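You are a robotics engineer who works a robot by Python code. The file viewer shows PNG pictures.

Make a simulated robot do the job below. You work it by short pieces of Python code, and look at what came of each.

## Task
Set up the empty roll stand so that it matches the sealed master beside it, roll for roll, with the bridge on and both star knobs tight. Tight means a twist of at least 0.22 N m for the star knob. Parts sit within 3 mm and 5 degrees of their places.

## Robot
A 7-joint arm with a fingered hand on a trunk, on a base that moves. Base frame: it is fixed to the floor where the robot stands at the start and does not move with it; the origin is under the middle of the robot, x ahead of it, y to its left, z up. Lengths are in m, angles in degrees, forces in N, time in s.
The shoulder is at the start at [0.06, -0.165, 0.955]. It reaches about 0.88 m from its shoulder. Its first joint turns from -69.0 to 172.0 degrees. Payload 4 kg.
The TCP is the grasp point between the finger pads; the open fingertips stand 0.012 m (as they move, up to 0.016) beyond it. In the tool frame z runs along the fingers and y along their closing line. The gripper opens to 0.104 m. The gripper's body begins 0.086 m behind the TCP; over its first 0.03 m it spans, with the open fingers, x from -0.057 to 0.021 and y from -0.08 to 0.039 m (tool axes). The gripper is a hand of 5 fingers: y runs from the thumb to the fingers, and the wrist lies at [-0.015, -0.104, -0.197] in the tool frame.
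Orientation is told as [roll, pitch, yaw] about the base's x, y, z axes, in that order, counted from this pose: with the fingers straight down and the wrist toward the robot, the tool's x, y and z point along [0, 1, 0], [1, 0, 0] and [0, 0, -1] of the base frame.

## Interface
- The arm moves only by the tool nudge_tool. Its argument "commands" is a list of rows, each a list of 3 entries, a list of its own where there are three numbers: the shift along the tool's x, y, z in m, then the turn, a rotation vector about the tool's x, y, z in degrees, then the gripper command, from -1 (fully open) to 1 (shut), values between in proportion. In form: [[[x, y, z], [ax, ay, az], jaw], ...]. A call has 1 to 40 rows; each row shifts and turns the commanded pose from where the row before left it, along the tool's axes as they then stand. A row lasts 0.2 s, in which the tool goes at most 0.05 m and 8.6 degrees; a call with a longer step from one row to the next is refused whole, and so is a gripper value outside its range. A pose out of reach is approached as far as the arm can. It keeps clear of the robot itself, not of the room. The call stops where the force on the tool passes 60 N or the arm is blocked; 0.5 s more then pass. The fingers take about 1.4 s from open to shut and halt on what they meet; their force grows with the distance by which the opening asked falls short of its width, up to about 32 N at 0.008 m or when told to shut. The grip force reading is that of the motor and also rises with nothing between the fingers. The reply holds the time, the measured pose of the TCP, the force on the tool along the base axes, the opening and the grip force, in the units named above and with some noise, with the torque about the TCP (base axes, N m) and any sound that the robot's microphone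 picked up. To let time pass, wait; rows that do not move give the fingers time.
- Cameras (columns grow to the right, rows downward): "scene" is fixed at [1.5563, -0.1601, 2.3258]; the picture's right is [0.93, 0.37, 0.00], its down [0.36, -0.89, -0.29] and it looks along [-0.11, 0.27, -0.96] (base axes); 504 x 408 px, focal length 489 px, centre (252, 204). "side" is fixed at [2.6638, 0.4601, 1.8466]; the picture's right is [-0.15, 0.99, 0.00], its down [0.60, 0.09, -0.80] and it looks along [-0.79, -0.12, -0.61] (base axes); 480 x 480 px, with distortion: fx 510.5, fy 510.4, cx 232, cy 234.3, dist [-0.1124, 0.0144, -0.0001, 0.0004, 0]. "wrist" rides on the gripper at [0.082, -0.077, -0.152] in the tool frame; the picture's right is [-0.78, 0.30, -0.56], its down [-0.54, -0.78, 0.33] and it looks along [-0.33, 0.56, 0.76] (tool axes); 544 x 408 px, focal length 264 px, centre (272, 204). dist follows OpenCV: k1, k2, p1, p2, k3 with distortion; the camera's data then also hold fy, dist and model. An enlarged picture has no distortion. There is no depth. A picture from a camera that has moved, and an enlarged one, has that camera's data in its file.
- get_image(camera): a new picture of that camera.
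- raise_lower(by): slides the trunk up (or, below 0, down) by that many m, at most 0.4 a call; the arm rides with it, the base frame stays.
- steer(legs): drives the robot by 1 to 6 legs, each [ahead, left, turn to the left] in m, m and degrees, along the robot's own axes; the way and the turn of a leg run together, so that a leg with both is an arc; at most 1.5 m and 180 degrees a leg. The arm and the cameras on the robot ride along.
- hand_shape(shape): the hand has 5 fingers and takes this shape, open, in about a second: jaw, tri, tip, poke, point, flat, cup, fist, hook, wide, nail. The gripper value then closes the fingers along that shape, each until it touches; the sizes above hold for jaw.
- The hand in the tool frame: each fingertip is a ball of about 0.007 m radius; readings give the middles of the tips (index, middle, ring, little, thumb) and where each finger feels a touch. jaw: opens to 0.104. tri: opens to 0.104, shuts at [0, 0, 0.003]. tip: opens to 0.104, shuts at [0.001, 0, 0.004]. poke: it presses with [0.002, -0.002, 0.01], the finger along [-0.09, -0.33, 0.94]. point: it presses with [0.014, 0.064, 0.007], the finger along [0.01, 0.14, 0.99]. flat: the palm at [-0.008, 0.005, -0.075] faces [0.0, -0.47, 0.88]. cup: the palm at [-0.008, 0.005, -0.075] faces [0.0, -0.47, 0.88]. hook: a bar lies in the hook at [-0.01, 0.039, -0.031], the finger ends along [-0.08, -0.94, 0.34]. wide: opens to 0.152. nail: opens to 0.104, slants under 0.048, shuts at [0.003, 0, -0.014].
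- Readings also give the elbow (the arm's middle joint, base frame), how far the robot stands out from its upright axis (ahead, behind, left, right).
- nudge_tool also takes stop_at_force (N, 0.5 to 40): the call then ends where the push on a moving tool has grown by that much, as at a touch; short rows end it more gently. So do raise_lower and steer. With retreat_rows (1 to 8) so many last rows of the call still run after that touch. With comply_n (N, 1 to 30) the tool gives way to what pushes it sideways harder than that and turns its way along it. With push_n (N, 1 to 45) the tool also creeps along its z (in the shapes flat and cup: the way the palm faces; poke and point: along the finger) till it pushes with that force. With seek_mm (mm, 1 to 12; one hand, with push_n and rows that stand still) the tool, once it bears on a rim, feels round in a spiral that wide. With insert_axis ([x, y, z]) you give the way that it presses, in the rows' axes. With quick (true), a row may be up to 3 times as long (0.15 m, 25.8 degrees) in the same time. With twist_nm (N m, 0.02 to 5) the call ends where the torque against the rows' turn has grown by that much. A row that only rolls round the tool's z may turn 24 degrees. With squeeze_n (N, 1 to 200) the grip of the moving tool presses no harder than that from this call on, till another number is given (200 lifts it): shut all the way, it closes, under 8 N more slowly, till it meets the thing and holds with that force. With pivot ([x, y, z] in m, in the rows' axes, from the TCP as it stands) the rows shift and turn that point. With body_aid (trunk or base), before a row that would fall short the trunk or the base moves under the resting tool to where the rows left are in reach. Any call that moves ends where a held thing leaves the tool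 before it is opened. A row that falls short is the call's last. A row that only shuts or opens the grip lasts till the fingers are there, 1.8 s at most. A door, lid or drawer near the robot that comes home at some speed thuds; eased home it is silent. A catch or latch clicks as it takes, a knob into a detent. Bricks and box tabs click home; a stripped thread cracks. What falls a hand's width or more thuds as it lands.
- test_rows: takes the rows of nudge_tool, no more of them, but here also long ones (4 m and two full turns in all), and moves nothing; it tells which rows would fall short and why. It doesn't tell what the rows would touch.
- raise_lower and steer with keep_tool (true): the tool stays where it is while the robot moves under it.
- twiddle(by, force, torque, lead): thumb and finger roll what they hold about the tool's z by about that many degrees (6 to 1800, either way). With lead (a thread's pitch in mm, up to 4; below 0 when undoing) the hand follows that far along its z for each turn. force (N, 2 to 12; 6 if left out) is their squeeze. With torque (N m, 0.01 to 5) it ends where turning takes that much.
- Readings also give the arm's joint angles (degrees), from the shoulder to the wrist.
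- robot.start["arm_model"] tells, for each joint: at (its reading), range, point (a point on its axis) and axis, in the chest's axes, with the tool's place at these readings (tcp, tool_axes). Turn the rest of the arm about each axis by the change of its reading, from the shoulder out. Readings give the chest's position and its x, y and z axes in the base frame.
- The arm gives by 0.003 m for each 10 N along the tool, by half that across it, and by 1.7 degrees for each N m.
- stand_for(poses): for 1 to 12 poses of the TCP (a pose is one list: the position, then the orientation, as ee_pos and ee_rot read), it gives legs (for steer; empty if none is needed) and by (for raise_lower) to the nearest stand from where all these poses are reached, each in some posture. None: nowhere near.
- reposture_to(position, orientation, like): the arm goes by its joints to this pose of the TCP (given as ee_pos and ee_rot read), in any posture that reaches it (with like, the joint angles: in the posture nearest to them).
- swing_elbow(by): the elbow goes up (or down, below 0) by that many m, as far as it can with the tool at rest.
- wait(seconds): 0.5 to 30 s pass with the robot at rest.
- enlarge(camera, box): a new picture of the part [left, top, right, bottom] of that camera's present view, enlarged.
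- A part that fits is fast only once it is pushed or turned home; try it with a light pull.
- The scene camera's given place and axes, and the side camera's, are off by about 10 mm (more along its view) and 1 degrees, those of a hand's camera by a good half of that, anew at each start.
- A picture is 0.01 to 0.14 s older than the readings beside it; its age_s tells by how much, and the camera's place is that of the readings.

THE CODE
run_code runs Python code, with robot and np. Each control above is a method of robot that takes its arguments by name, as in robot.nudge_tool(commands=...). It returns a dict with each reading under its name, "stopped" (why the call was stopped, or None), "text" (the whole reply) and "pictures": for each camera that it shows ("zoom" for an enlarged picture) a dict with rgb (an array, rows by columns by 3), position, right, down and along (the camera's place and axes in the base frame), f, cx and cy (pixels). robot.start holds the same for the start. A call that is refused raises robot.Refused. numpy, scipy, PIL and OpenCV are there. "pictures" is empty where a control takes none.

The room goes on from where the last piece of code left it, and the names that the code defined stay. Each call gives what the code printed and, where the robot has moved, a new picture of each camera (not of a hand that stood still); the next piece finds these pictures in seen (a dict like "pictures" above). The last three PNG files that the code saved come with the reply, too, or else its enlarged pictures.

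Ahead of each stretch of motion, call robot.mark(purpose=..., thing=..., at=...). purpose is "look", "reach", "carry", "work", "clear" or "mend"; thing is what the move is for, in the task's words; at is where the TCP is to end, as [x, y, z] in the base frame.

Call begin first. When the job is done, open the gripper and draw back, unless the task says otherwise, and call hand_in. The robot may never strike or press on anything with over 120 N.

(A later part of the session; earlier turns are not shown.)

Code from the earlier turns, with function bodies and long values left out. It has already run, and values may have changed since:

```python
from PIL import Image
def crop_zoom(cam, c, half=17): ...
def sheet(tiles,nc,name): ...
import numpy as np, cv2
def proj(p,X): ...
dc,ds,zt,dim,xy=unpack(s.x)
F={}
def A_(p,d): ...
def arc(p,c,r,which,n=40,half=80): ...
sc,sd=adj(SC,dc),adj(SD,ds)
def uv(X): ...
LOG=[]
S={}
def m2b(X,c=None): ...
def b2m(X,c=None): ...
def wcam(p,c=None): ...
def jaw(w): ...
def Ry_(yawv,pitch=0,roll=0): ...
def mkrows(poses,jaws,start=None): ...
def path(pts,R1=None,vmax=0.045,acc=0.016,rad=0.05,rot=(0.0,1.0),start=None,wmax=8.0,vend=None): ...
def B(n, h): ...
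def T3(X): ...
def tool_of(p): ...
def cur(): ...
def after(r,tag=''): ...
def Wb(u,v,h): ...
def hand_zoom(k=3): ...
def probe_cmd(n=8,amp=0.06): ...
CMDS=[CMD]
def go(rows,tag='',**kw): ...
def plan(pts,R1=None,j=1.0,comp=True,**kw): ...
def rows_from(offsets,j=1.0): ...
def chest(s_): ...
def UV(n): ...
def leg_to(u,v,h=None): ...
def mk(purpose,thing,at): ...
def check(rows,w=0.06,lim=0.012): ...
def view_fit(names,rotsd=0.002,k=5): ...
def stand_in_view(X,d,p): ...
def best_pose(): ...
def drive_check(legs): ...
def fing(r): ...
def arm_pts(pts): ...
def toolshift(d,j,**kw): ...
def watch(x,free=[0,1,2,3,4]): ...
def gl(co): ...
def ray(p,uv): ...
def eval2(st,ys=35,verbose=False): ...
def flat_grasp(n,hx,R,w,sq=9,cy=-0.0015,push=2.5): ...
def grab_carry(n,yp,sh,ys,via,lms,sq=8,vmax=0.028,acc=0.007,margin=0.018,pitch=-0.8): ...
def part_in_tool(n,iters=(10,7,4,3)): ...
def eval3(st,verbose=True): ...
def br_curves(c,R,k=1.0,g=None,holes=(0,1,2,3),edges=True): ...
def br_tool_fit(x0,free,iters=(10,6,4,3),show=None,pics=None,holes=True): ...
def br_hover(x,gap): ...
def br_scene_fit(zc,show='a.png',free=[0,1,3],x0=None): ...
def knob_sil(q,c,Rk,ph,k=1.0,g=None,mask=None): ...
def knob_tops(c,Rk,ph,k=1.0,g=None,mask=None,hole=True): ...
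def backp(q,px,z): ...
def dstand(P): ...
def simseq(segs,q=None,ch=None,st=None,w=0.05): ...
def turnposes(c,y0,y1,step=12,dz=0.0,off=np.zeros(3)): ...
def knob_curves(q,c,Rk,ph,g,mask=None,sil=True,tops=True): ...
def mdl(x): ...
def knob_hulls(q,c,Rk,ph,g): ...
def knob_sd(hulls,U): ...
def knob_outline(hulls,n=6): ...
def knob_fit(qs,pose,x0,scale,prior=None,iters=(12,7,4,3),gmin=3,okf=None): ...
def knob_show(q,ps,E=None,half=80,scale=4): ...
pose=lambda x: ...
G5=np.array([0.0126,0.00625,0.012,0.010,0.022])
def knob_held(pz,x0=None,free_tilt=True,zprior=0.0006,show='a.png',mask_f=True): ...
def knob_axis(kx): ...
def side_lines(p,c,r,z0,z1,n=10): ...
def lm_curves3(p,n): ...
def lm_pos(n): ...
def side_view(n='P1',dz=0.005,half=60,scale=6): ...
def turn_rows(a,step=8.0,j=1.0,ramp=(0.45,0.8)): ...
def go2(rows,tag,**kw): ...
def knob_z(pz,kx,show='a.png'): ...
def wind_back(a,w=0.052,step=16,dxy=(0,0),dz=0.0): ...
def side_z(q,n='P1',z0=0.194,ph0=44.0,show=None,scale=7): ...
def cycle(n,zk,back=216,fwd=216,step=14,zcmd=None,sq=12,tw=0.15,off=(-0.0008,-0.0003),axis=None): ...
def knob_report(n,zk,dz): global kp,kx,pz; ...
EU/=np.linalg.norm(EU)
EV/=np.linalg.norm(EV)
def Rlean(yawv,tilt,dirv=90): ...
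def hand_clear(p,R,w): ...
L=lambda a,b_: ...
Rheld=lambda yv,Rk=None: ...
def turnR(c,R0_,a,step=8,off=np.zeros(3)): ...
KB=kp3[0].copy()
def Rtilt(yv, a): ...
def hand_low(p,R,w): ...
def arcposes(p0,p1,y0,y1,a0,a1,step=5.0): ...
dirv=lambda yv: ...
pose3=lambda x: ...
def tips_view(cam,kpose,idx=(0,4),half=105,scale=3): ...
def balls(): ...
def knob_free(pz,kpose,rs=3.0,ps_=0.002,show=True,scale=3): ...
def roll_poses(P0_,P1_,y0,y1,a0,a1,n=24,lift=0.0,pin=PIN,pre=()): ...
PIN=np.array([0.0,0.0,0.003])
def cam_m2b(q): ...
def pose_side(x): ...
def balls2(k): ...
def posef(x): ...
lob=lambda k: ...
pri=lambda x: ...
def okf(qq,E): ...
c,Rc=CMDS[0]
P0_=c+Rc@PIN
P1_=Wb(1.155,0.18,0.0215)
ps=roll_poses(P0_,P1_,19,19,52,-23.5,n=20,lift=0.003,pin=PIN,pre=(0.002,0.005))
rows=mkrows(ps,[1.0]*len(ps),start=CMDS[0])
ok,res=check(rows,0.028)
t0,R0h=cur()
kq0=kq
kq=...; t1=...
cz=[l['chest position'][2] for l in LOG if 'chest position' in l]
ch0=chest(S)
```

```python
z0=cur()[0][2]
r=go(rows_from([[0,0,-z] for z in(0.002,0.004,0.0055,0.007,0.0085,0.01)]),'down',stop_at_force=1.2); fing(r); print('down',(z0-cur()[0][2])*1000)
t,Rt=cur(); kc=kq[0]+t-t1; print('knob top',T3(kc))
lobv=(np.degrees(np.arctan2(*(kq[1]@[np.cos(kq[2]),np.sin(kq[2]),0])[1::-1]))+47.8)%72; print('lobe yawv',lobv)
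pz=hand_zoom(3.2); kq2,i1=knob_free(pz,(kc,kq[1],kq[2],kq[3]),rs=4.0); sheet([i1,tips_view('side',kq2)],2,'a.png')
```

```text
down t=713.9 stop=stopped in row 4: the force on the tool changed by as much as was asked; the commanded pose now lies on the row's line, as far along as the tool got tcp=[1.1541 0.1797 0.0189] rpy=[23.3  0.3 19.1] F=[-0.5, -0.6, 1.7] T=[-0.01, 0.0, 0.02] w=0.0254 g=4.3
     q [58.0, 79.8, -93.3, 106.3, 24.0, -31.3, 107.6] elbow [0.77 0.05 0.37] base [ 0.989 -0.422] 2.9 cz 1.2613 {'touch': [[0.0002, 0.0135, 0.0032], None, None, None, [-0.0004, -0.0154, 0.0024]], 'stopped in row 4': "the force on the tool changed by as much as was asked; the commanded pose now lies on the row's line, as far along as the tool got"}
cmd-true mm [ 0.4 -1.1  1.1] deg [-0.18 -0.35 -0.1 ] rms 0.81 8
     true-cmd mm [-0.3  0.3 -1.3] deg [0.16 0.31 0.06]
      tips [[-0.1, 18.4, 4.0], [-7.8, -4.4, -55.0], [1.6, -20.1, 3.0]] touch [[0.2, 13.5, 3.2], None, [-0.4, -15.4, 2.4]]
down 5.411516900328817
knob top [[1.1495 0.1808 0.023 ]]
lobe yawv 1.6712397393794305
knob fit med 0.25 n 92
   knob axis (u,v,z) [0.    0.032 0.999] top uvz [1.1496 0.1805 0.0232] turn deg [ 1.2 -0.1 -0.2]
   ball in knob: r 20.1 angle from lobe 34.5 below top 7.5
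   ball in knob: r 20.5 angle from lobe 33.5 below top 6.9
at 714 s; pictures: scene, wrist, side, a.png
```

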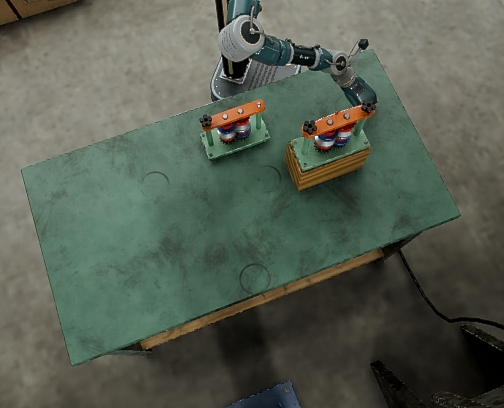

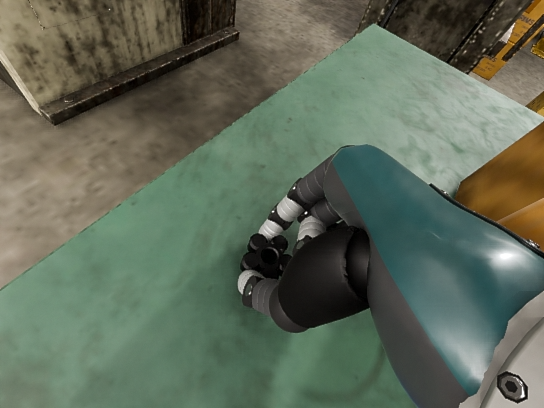

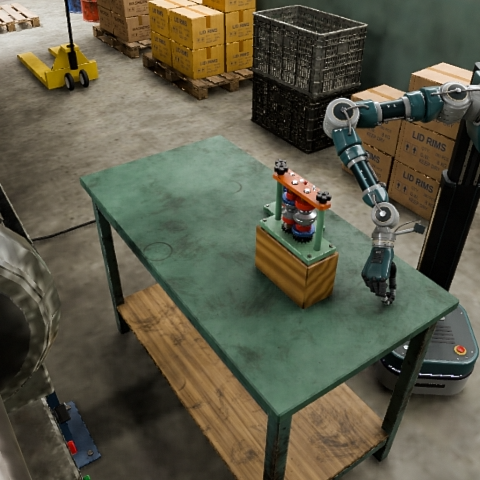

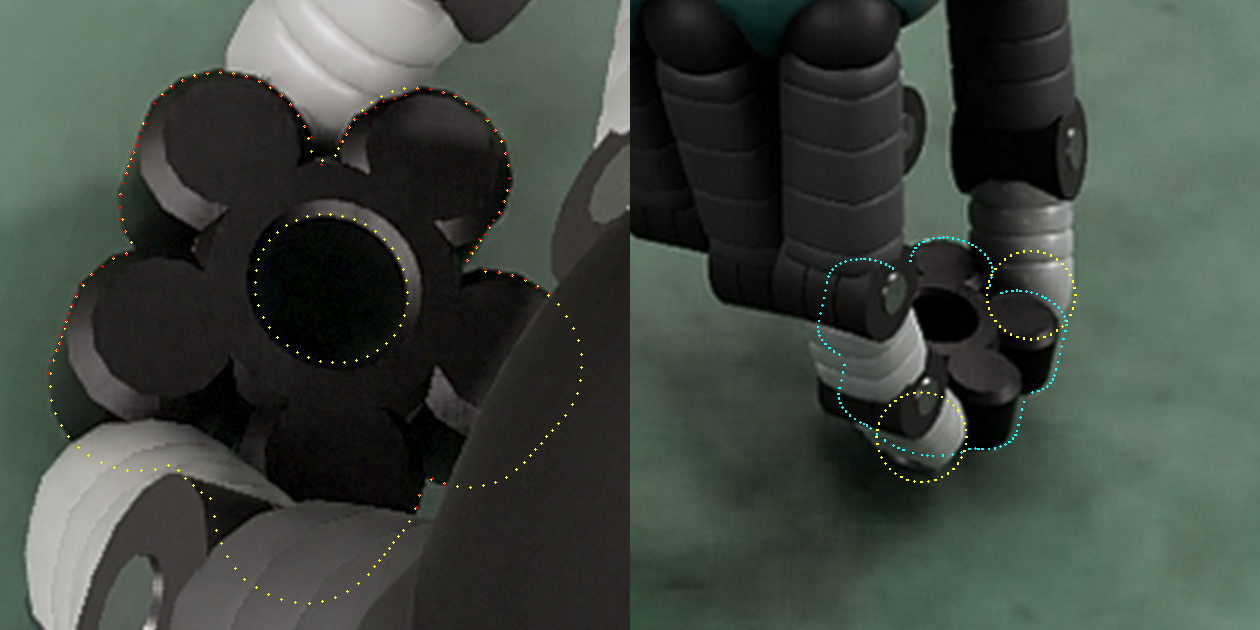

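```python
R=Ry_(72); j=jaw(0.056); kc=kq2[0].copy(); kc[2]=KB[2]+0.022
mk('mend','star knob',kc-[0,0,0.005])
rows=[[[0,0,0],[0,0,0],j]]+plan([cur()[0]+[0,0,0.014],kc+[0,0,0.018]],R,j=j,vmax=0.008,acc=0.004,wmax=7,rot=(0.12,1.0),rad=0.01)
ok,res=check(rows,0.056)
if ok and res['handM']>0.02:
    r=go(rows,'square'); r=robot.hand_shape(shape='tri'); after(r,'shape'); CMDS[0]=probe_cmd()
    pz=hand_zoom(3.2); q=wcam(pz); t,Rt=tool_of(pz); G99=G5*0.99; ph4=np.radians(lobv-47.8)
    p3,_=crop_zoom('side',proj(sd,b2m(kc))[0]); q3=cam_m2b(A_(p3,ds))
    pose4=lambda x:(kc+x[:3],np.eye(3),ph4+x[3]*50,G99)
    x,obs=knob_fit([q],pose4,np.zeros(4),0.001,iters=(14,8,4,3)); k4=pose4(x); print((x[:3]*1000).round(1),np.degrees(x[3]*50).round(1),'top in tool',(Rt.T@(k4[0]-t)*1000).round(1))
    sheet([knob_show(q,k4,obs[0],half=105,scale=3),tips_view('side',k4,idx=(0,1,4)),tips_view('scene',k4,idx=(0,1,4))],3,'a.png')
```

```text
sim [  77.   79. -106.  100.   80.  -26.    3.] [0.78 0.06 0.39] {'armM': 0.099, 'armS': 0.112, 'handM': 0.065, 'handS': 0.188, 'err': 0.0, 'tab': 0.155, 'dq': 13.973}
10 rows: every row is in reach
square t=717.7 stop=None tcp=[1.1488 0.1825 0.0418] rpy=[-0.1 -0.4 71.9] F=[-1.1, -0.4, -0.3] T=[-0.01, -0.02, 0.02] w=0.0558 g=0.0
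     q [75.0, 79.4, -102.9, 100.1, 78.7, -25.9, 3.9] elbow [0.77 0.06 0.39] base [ 0.989 -0.422] 2.9 cz 1.2613 
     true-cmd mm [ 0.3 -1.3 -0.7] deg [ 0.24 -0.14 -0.03]
shape t=718.6 stop=None tcp=[1.1486 0.182  0.042 ] rpy=[-0.1 -0.4 71.8] F=[0.0, 0.5, 0.5] T=[0.03, -0.03, 0.04] w=0.1007 g=0.0
     q [75.0, 79.4, -102.8, 100.2, 78.5, -25.9, 4.2] elbow [0.77 0.06 0.39] base [ 0.989 -0.422] 2.9 cz 1.2613 
cmd-true mm [-0.1  1.4 -0.3] deg [-0.16  0.03  0.08] rms 0.85 8
knob fit med 0.25 n 149
[-0.6 -1.7  1.3] 0.0 top in tool [ 0.4 -0.9 18.1]
at 719 s; pictures: scene, wrist, side, a.png
```

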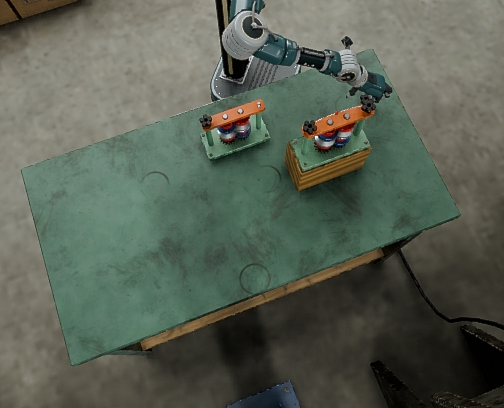

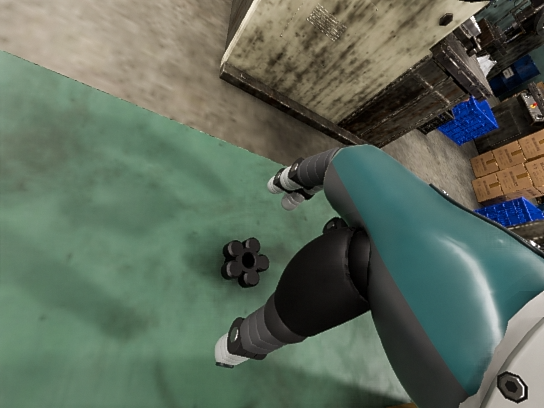

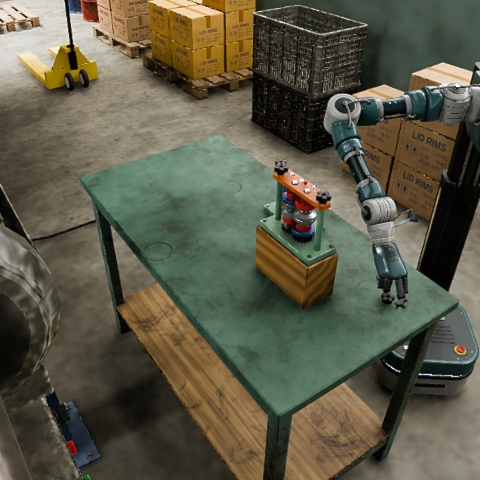

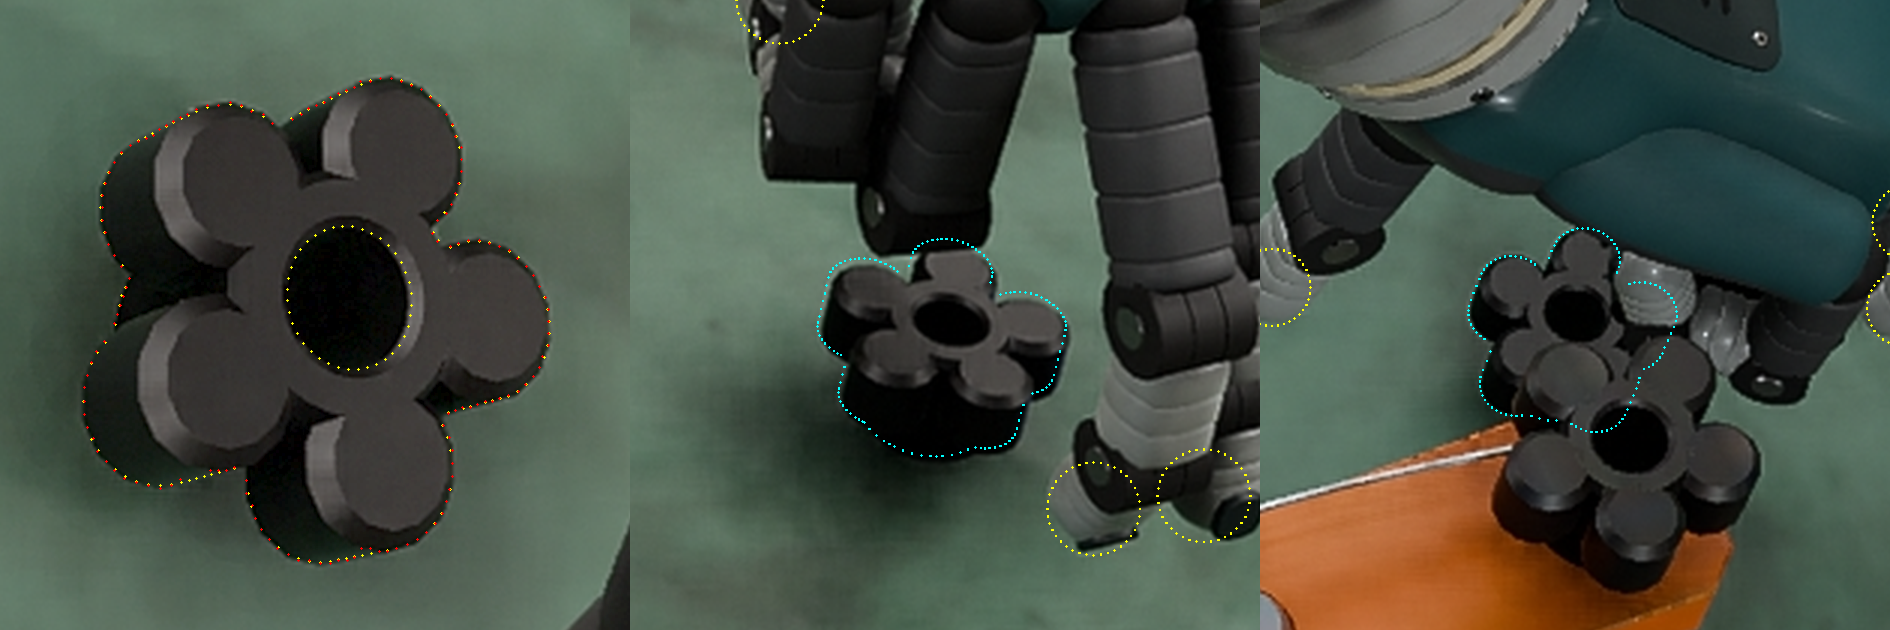

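```python
kc=np.r_[(kc+x[:3]*0.4)[:2],KB[2]+0.022]; R=Ry_(71.5); tgt=kc-R@np.array([0.0003,-0.0015,-0.0043]); print(((tgt-best_pose()[0])*1000).round(1))
rows=plan([tgt],R,j=lambda n:list(np.linspace(jaw(0.085),jaw(0.046),n)),vmax=0.007,acc=0.004)
r=go(rows,'down'); t,Rt=cur(); kt=Rt.T@(kc-t); print('knob top in tool',(kt*1000).round(1))
if abs(kt[0])<0.0022 and abs(kt[1]+0.0015)<0.003 and abs(kt[2]+0.004)<0.002:
    r=go([[[0,0,0],[0,0,0],1.0]]*4,'grip',squeeze_n=10); fing(r)
    pz=hand_zoom(3.2); kx,kp,im=knob_z(pz,np.r_[0.0005,-0.0015,-0.003,0,0,0.0007]); sheet([im,tips_view('side',kp,idx=(0,1,4),scale=4)],2,'a.png')
```

```text
[  1.1   1.  -23.1]
down t=720.7 stop=None tcp=[1.1495 0.1819 0.0179] rpy=[-0.  -0.1 71.8] F=[0.4, -0.4, 0.1] T=[0.01, 0.01, 0.01] w=0.0461 g=0.0
     q [73.9, 77.9, -103.8, 98.5, 78.0, -24.4, 4.6] elbow [0.78 0.06 0.38] base [ 0.989 -0.422] 2.9 cz 1.254 
     true-cmd mm [-0.8 -1.   0. ] deg [ 0.18 -0.13  0.21]
knob top in tool [ 0.8 -0.8 -4.4]
grip t=722.7 stop=None tcp=[1.1495 0.1819 0.0178] rpy=[-0.  -0.1 71.8] F=[-0.3, -0.9, -0.8] T=[0.0, 0.0, 0.01] w=0.0256 g=6.7
     q [73.9, 77.9, -103.8, 98.5, 78.0, -24.4, 4.6] elbow [0.78 0.06 0.38] base [ 0.989 -0.422] 2.9 cz 1.254 {'mean force': [0.16, 0.02, -0.06], 'touch': [[0.0051, 0.0147, 0.0045], [-0.0049, 0.015, 0.0043], None, None, [0.0012, -0.016, 0.0029]]}
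     true-cmd mm [-0.7 -1.  -0.1] deg [ 0.19 -0.13  0.2 ]
      tips [[8.8, 19.6, 4.1], [-9.2, 19.0, 4.0], [0.4, -20.4, 2.8]] touch [[5.1, 14.7, 4.5], [-4.9, 15.0, 4.3], [1.2, -16.0, 2.9]]
knob fit med 0.28 n 112
knob top in tool mm [-0.4 -0.3 -3.9] tilt deg [ 1.4 -0.2] phase -0.1
   knob top uvz [1.1491 0.1822 0.0218] tilt [1.1 0.7] lobe yawv 71.7
at 723 s; pictures: scene, wrist, side, a.png
```

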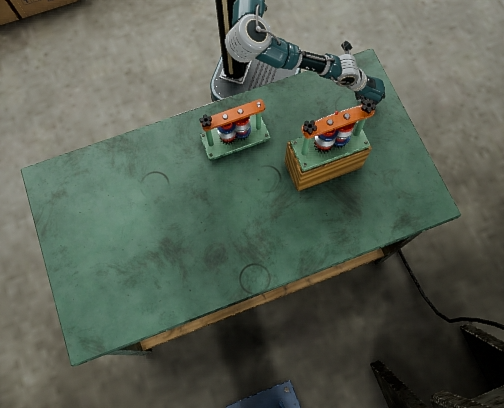

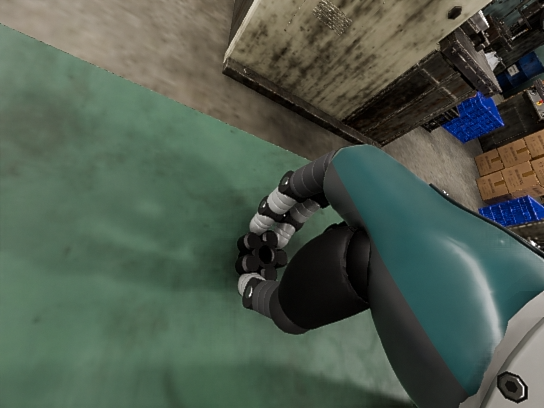

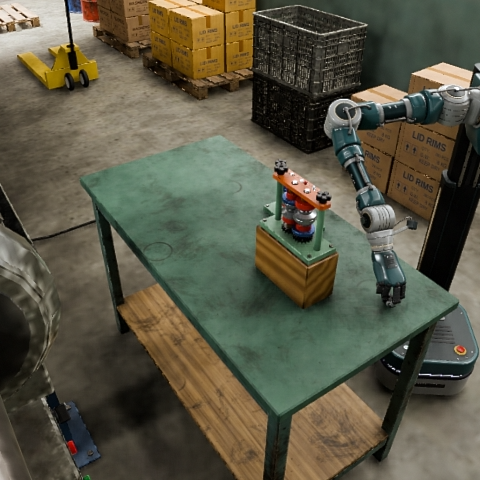

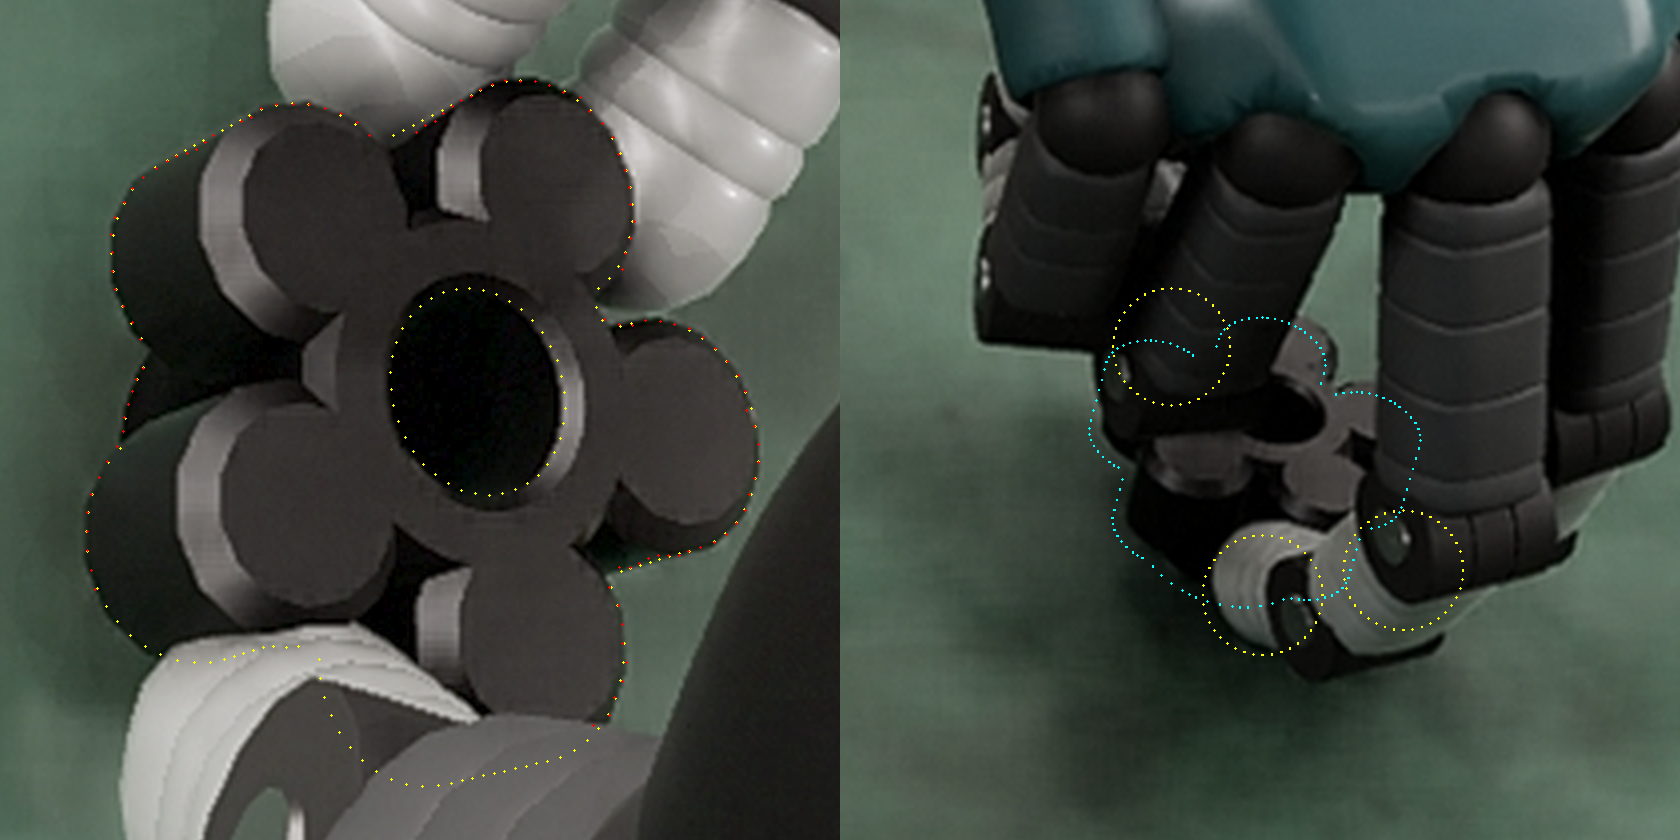

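```python
mk('carry','star knob',m2b(F['P2'])+[0,0,0.012])
c,Rc=CMDS[0]; lift=rows_from([[0,0,0.002],[0,0,0.005]]); st=(c+[0,0,0.005],Rc)
ps=path([Wb(1.145,0.18,0.04),Wb(1.11,0.152,0.066)],Rc,start=st,rad=0.05,vmax=0.009,acc=0.003)
rows=lift+mkrows(ps,[1.0]*len(ps),start=st); ok,res=check(rows,0.026)
if ok:
    r=go(rows,'lift'); fing(r); pz=hand_zoom(3.2); kx,kp,im=knob_z(pz,kx); im.save('a.png'); print(S['trunk travel left (down, up)'])
```

```text
sim [  77.   89. -102.  110.   77.  -30.    5.] [0.73 0.03 0.4 ] {'armM': 0.09, 'armS': 0.123, 'handM': 0.08, 'handS': 0.182, 'err': 0.0, 'tab': 0.179, 'dq': 1.518}
12 rows: every row is in reach
lift t=725.5 stop=None tcp=[1.1103 0.1536 0.0664] rpy=[-0.   0.4 71.8] F=[-0.6, 1.1, -1.0] T=[-0.01, -0.01, 0.02] w=0.0255 g=7.0
     q [76.1, 88.5, -100.6, 110.4, 77.1, -30.8, 4.9] elbow [0.72 0.03 0.4 ] base [ 0.989 -0.422] 2.9 cz 1.2544 {'touch': [[0.0046, 0.0153, 0.0039], [-0.0046, 0.0144, 0.0046], None, None, [0.0006, -0.0166, 0.0028]]}
     true-cmd mm [ 1.1 -0.8 -0.1] deg [0.06 0.28 0.19]
      tips [[8.8, 19.6, 4.1], [-9.2, 19.0, 4.0], [0.4, -20.4, 2.8]] touch [[4.6, 15.3, 3.9], [-4.6, 14.4, 4.6], [0.6, -16.6, 2.8]]
knob fit med 0.26 n 114
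knob top in tool mm [-0.8 -0.1 -3.6] tilt deg [1.4 0.2] phase 0.6
   knob top uvz [1.11   0.1544 0.0701] tilt [1.7 0.5] lobe yawv 0.4
[-0.749, 0.161]
at 725 s; pictures: scene, wrist, side, a.png
```

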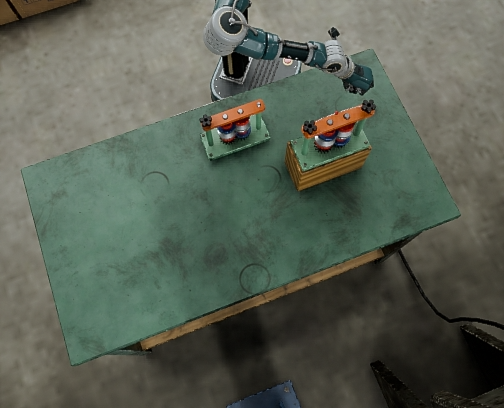

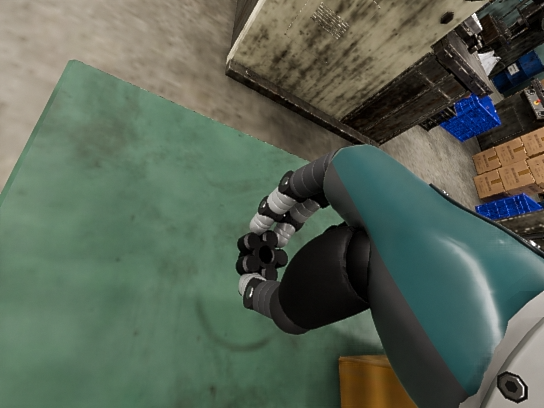

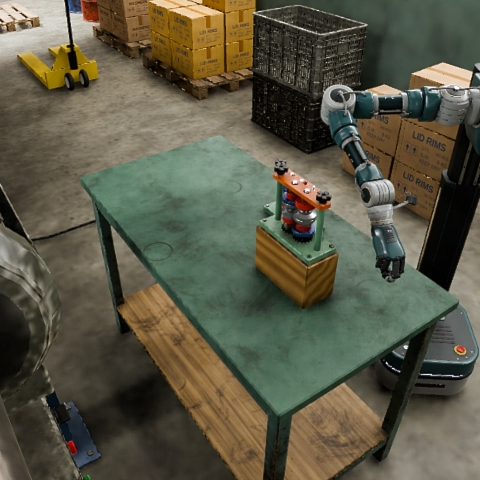

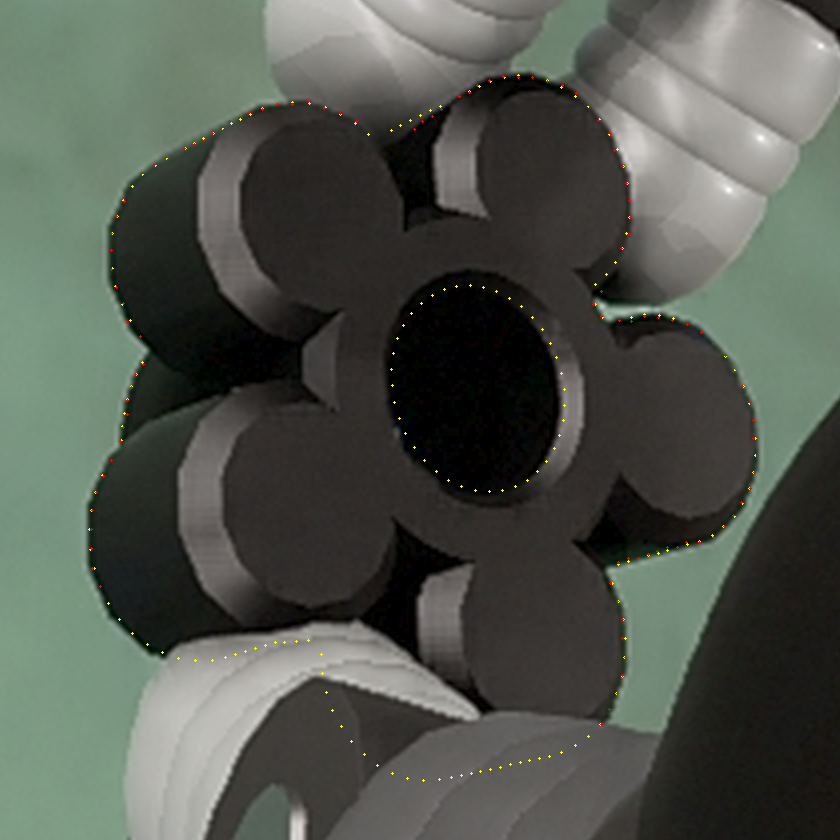

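```python
r=robot.raise_lower(by=0.146); after(r,'up'); fing(r)
pz=hand_zoom(3.2); kx,kp,im=knob_z(pz,kx)
if not r['stopped'] and abs(kx[2]+0.0036)<0.002:
    kuv=T3(kp[0])[0]; b0=T3([*S['robot x, y, heading'][:2],0])[0,:2]; tb=b0+UV('P2')[:2]-kuv[:2] if False else b0+uv(F['P2'])-kuv[:2]
    leg=leg_to(*tb); print(tb,leg); drive_check([leg])
    if kuv[2]>0.212:
        r=robot.steer(legs=[leg]); after(r,'drive'); fing(r); CMDS[0]=probe_cmd(); pz=hand_zoom(3.2); kx,kp,im=knob_z(pz,kx)
q2,im2=side_view('P2',dz=0.015,half=70,scale=6); sheet([im,im2],2,'a.png')
```

```text
up t=727.9 stop=None tcp=[1.1099 0.1541 0.2142] rpy=[ 0.   0.5 71.8] F=[-0.6, 0.6, -0.1] T=[0.0, 0.03, 0.02] w=0.0255 g=7.0
     q [75.1, 88.5, -99.8, 110.4, 76.9, -30.6, 5.1] elbow [0.73 0.03 0.55] base [ 0.989 -0.422] 2.9 cz 1.3998 {'touch': [[0.0052, 0.0144, 0.0048], [-0.005, 0.0155, 0.0041], None, None, [0.0012, -0.0169, 0.0035]]}
      tips [[8.8, 19.6, 4.1], [-8.6, 18.0, 3.9], [0.5, -20.4, 2.1]] touch [[5.2, 14.4, 4.8], [-5.0, 15.5, 4.1], [1.2, -16.9, 3.5]]
knob fit med 0.3 n 115
knob top in tool mm [-0.6 -0.2 -3.5] tilt deg [1.  0.2] phase -0.4
   knob top uvz [1.1096 0.1546 0.2177] tilt [1.4 0.4] lobe yawv 71.4
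[ 0.6553 -0.4271] [-0.25696479045737397, -0.20531241649145504, 0.0]
min clearance master, stand; base centre to table [0.092 0.023 0.455] end [ 0.655 -0.427] 2.9
drive t=730.6 stop=None tcp=[0.7724 0.1501 0.2154] rpy=[-0.   0.4 71.7] F=[0.2, -0.4, 0.4] T=[0.01, 0.0, 0.0] w=0.0255 g=6.9
     q [75.2, 88.6, -99.7, 110.5, 77.1, -30.8, 5.0] elbow [0.39 0.02 0.55] base [ 0.65  -0.424] 3.0 cz 1.4007 {'touch': [[0.0052, 0.0154, 0.0037], [-0.0051, 0.0145, 0.0042], None, None, [0.0008, -0.0167, 0.0029]]}
      tips [[8.8, 19.6, 4.1], [-8.6, 18.0, 3.9], [0.0, -20.4, 3.3]] touch [[5.2, 15.4, 3.7], [-5.1, 14.5, 4.2], [0.8, -16.7, 2.9]]
cmd-true mm [-0.3  0.3 -0.5] deg [-0.06 -0.1   0.06] rms 0.84 8
knob fit med 0.24 n 117
knob top in tool mm [-0.6 -0.4 -3.6] tilt deg [ 1.4 -0.5] phase -0.1
   knob top uvz [0.7719 0.1505 0.2191] tilt [1.4 1.2] lobe yawv 71.6
at 731 s; pictures: scene, wrist, side, a.png
```

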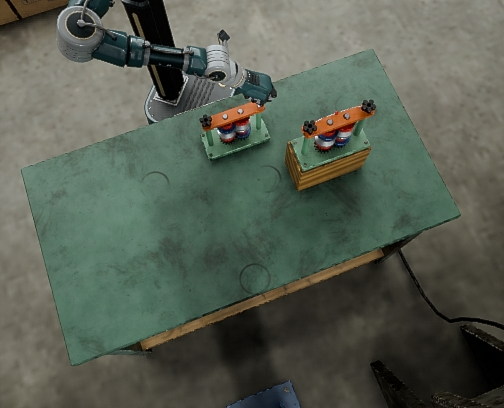

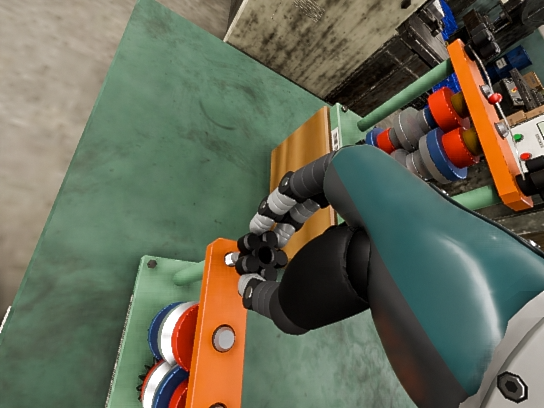

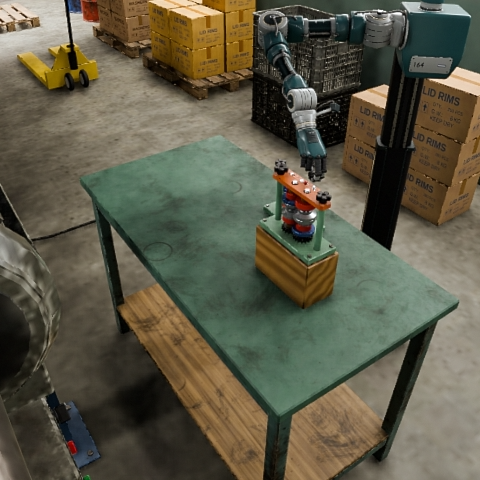

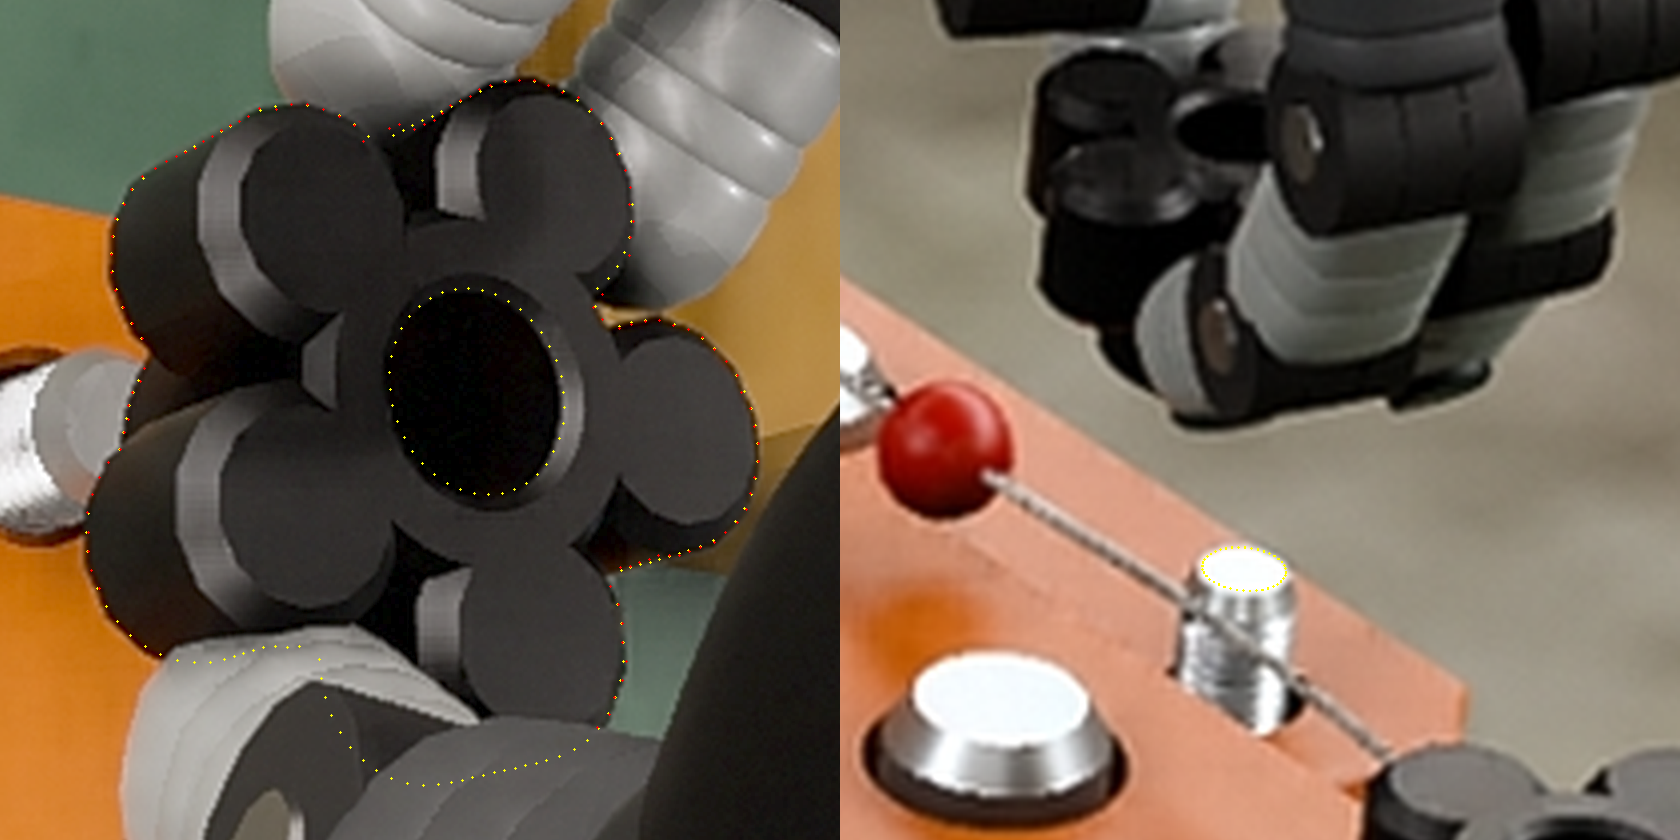

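```python
lm_c2=lm_curves3
def lm_curves3(p,n):
    if n in('A','B'): return [arc(p,F[n],0.00595,'all',n=24)]
    if n=='P2': return [arc(p,F[n],0.0036,'near',n=14,half=70),arc(p,F[n]-[0,0,0.0027],0.005,'near',n=14,half=70)]+side_lines(p,F[n],0.005,0.170,0.176)
    if n=='postP2': return side_lines(p,F['P2'],0.0088,0.025,0.06,16)+[arc(p,np.r_[F['P2'][:2],zt+0.02],0.0088,'near',n=30,half=80)]
    return lm_c2(p,n)
def knob_aim(names):
    d,p0,ims=view_fit(names); stud=stand_in_view(F['P2'],d,p0); t,Rt=tool_of(pz); q=wcam(pz)
    top_=q['position']+(kp[0]-q['position'])*0.99; kb=top_-[0,0,0.0218]; kb2=top_-kp[1][:,2]*0.0218
    uvz=lambda d:np.round([d@EU*1000,d@EV*1000,d[2]*1000],1)
    print('stud(view)-stud(cal)',uvz(stud-m2b(F['P2'])),'stud - knob bottom',uvz(stud-kb),'with tilt',uvz(stud-kb2))
    k=(top_,kp[1],kp[2],G5*0.99); Sx=Image.new('RGB',(1260,630+300)); Sx.paste(tips_view('side',k,idx=(0,1,4),half=70,scale=4.5),(0,0)); Sx.paste(tips_view('scene',k,idx=(0,1,4),half=70,scale=4.5),(630,0))
    for i,im in enumerate(ims): Sx.paste(im.resize((300,300)),(300*i,630))
    Sx.save('a.png'); return stud,0.5*(kb+kb2)
stud,kb=knob_aim(['P2','B','postP2'])
```

```text
fit med res 0.7 n 141 / 158
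3dof [-0.1 -0.6 -0.7] 6dof [-1.5 -0.7 -1.2] [-0.02 -0.37  0.06]
stud(view)-stud(cal) [ 0.6 -0.3  0.6] stud - knob bottom [  5.4  -0.6 -18.7] with tilt [  6.1  -0.6 -18.8]
at 731 s; pictures: a.png
```

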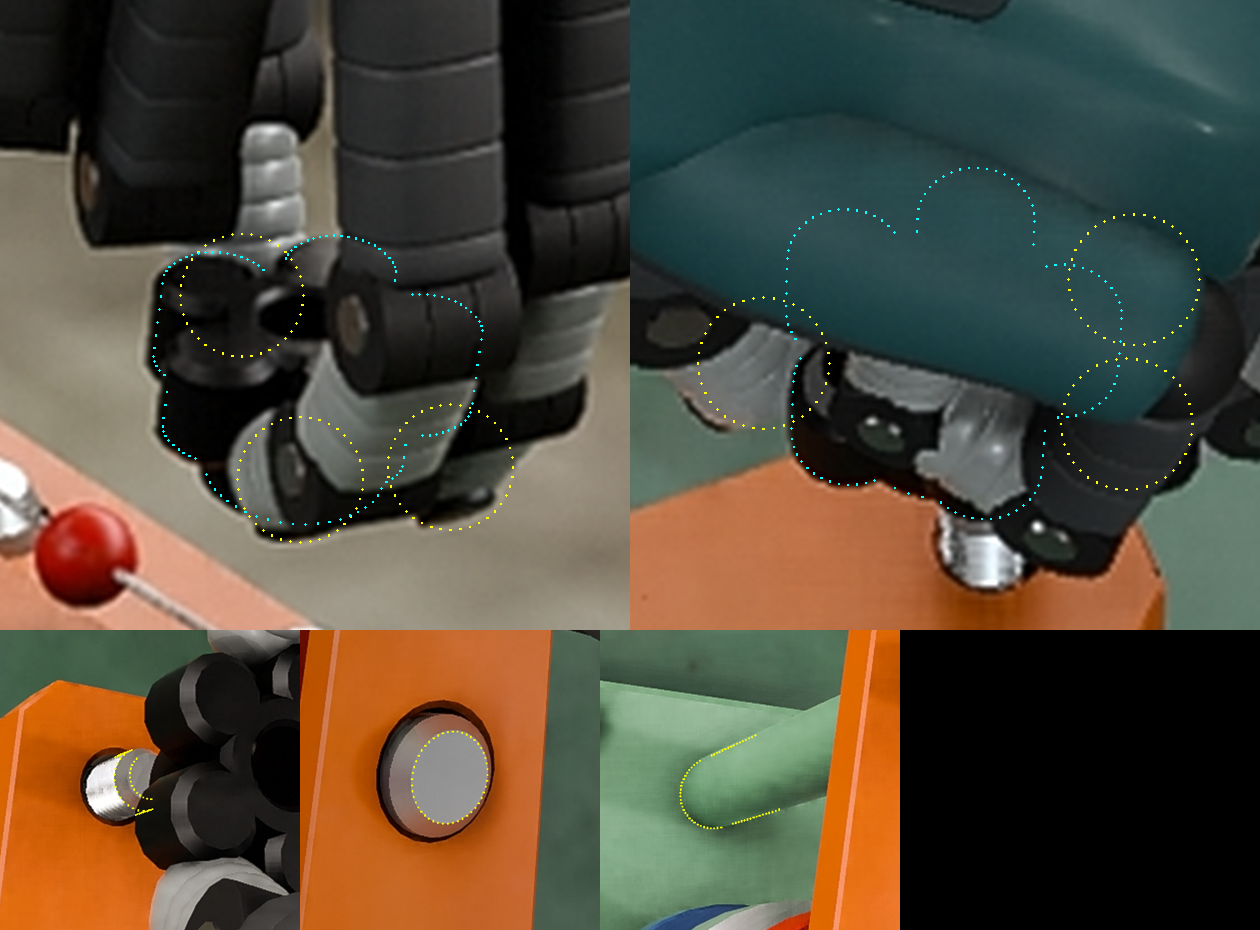

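```python
d=stud-kb; t,Rt=best_pose()
rows=plan([t+np.r_[d[:2]*0.8,d[2]*0.3],t+d+[0,0,0.004]],None,vmax=0.005,acc=0.003)
r=go(rows,'over'); fing(r); pz=hand_zoom(3.2); kx,kp,im=knob_z(pz,kx); stud,kb=knob_aim(['B','postP2','holeP2'] if False else ['B','postP2'])
```

```text
over t=731.6 stop=None tcp=[0.777  0.149  0.2004] rpy=[ 0.   0.5 71.7] F=[-0.1, 0.1, -1.4] T=[-0.01, -0.01, -0.01] w=0.0255 g=7.4
     q [73.8, 86.8, -100.5, 109.1, 75.0, -28.9, 6.9] elbow [0.4  0.03 0.54] base [ 0.649 -0.424] 3.1 cz 1.4007 {'touch': [[0.0046, 0.0143, 0.0033], [-0.0045, 0.0153, 0.0043], None, None, [0.0015, -0.0175, 0.0031]]}
     true-cmd mm [-0.3 -0.4  0.5] deg [ 0.04  0.26 -0.05]
      tips [[8.8, 19.6, 4.1], [-8.6, 18.0, 3.9], [0.0, -20.4, 3.3]] touch [[4.6, 14.3, 3.3], [-4.5, 15.3, 4.3], [1.5, -17.5, 3.1]]
knob fit med 0.28 n 115
knob top in tool mm [-0.6 -0.3 -3.7] tilt deg [ 1.9 -0.4] phase -0.2
   knob top uvz [0.7765 0.1495 0.2041] tilt [2.1 1.3] lobe yawv 71.5
fit med res 0.23 n 107 / 110
3dof [ 1.3 -0.2 -0.5] 6dof [ 3.2 -3.5 -2.9] [ 0.84 -0.13 -1.06]
stud(view)-stud(cal) [-0.4 -3.9  3.2] stud - knob bottom [-0.1 -3.1 -1.3] with tilt [ 0.8 -2.9 -1.4]
at 732 s; pictures: scene, wrist, side, a.png
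```

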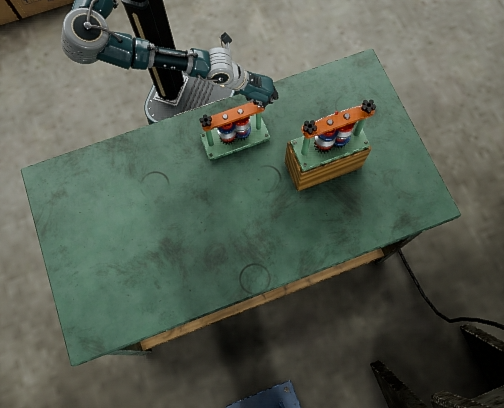

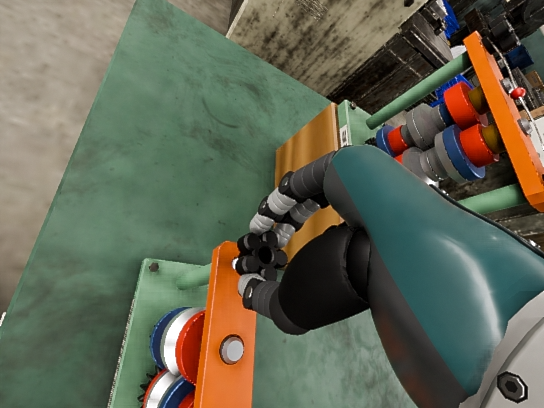

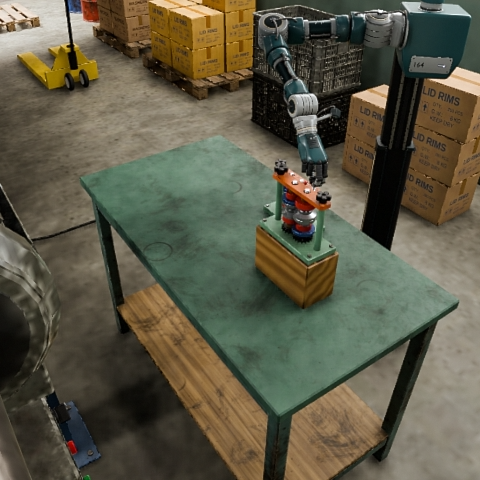

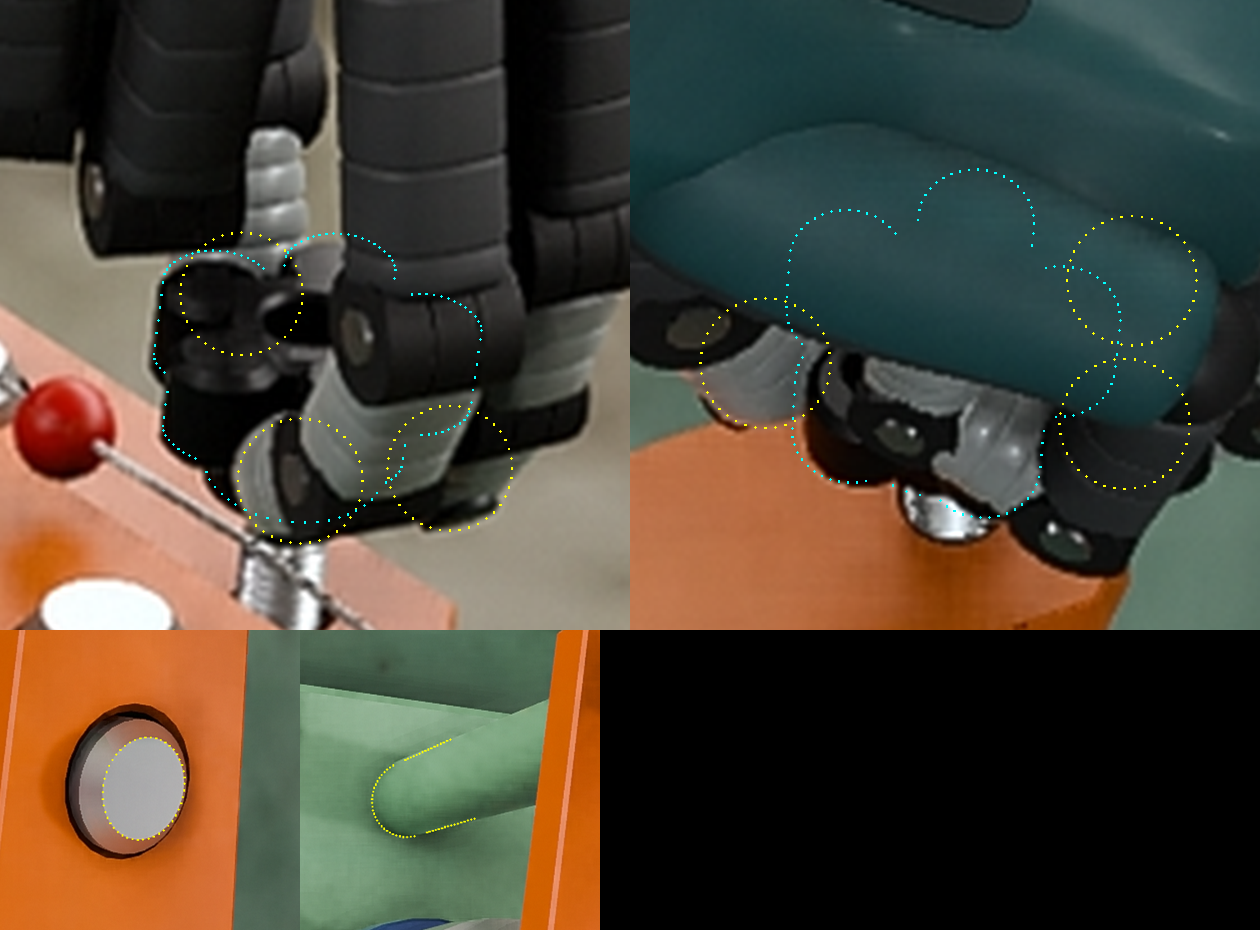

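```python
z0=cur()[0][2]; c_=-0.0003*EU+0.0002*EV
r=go(rows_from([c_-[0,0,z] for z in(0.002,0.004,0.006,0.008,0.010,0.012)]),'set',stop_at_force=3); fing(r); print('down mm',(z0-cur()[0][2])*1000)
pz=hand_zoom(3.2); kx,kp,im=knob_z(pz,kx); q2,im2=side_view('P2',scale=7); sheet([im,im2],2,'a.png')
```

```text
set t=733.1 stop=None tcp=[0.7784 0.1501 0.19  ] rpy=[-0.1  0.2 71.7] F=[0.0, -0.2, 1.9] T=[-0.01, -0.04, 0.01] w=0.0255 g=6.9
     q [72.5, 86.0, -101.0, 108.2, 73.7, -26.9, 7.7] elbow [0.4  0.03 0.54] base [ 0.649 -0.424] 3.1 cz 1.4008 {'touch': [[0.0053, 0.0154, 0.0033], [-0.0045, 0.0155, 0.004], None, None, [0.0015, -0.0177, 0.0027]]}
     true-cmd mm [ 0.3 -0.1  1.6] deg [ 0.11  0.01 -0.06]
      tips [[8.8, 19.6, 4.1], [-8.6, 18.0, 3.9], [0.0, -20.4, 3.3]] touch [[5.3, 15.4, 3.3], [-4.5, 15.5, 4.0], [1.5, -17.7, 2.7]]
down mm 10.282489759473101
knob fit med 0.27 n 115
knob top in tool mm [-0.6 -0.5 -3.7] tilt deg [ 0.6 -0.4] phase -0.2
   knob top uvz [0.7777 0.1505 0.1937] tilt [0.5 0.8] lobe yawv 71.5
at 733 s; pictures: scene, wrist, side, a.png
```

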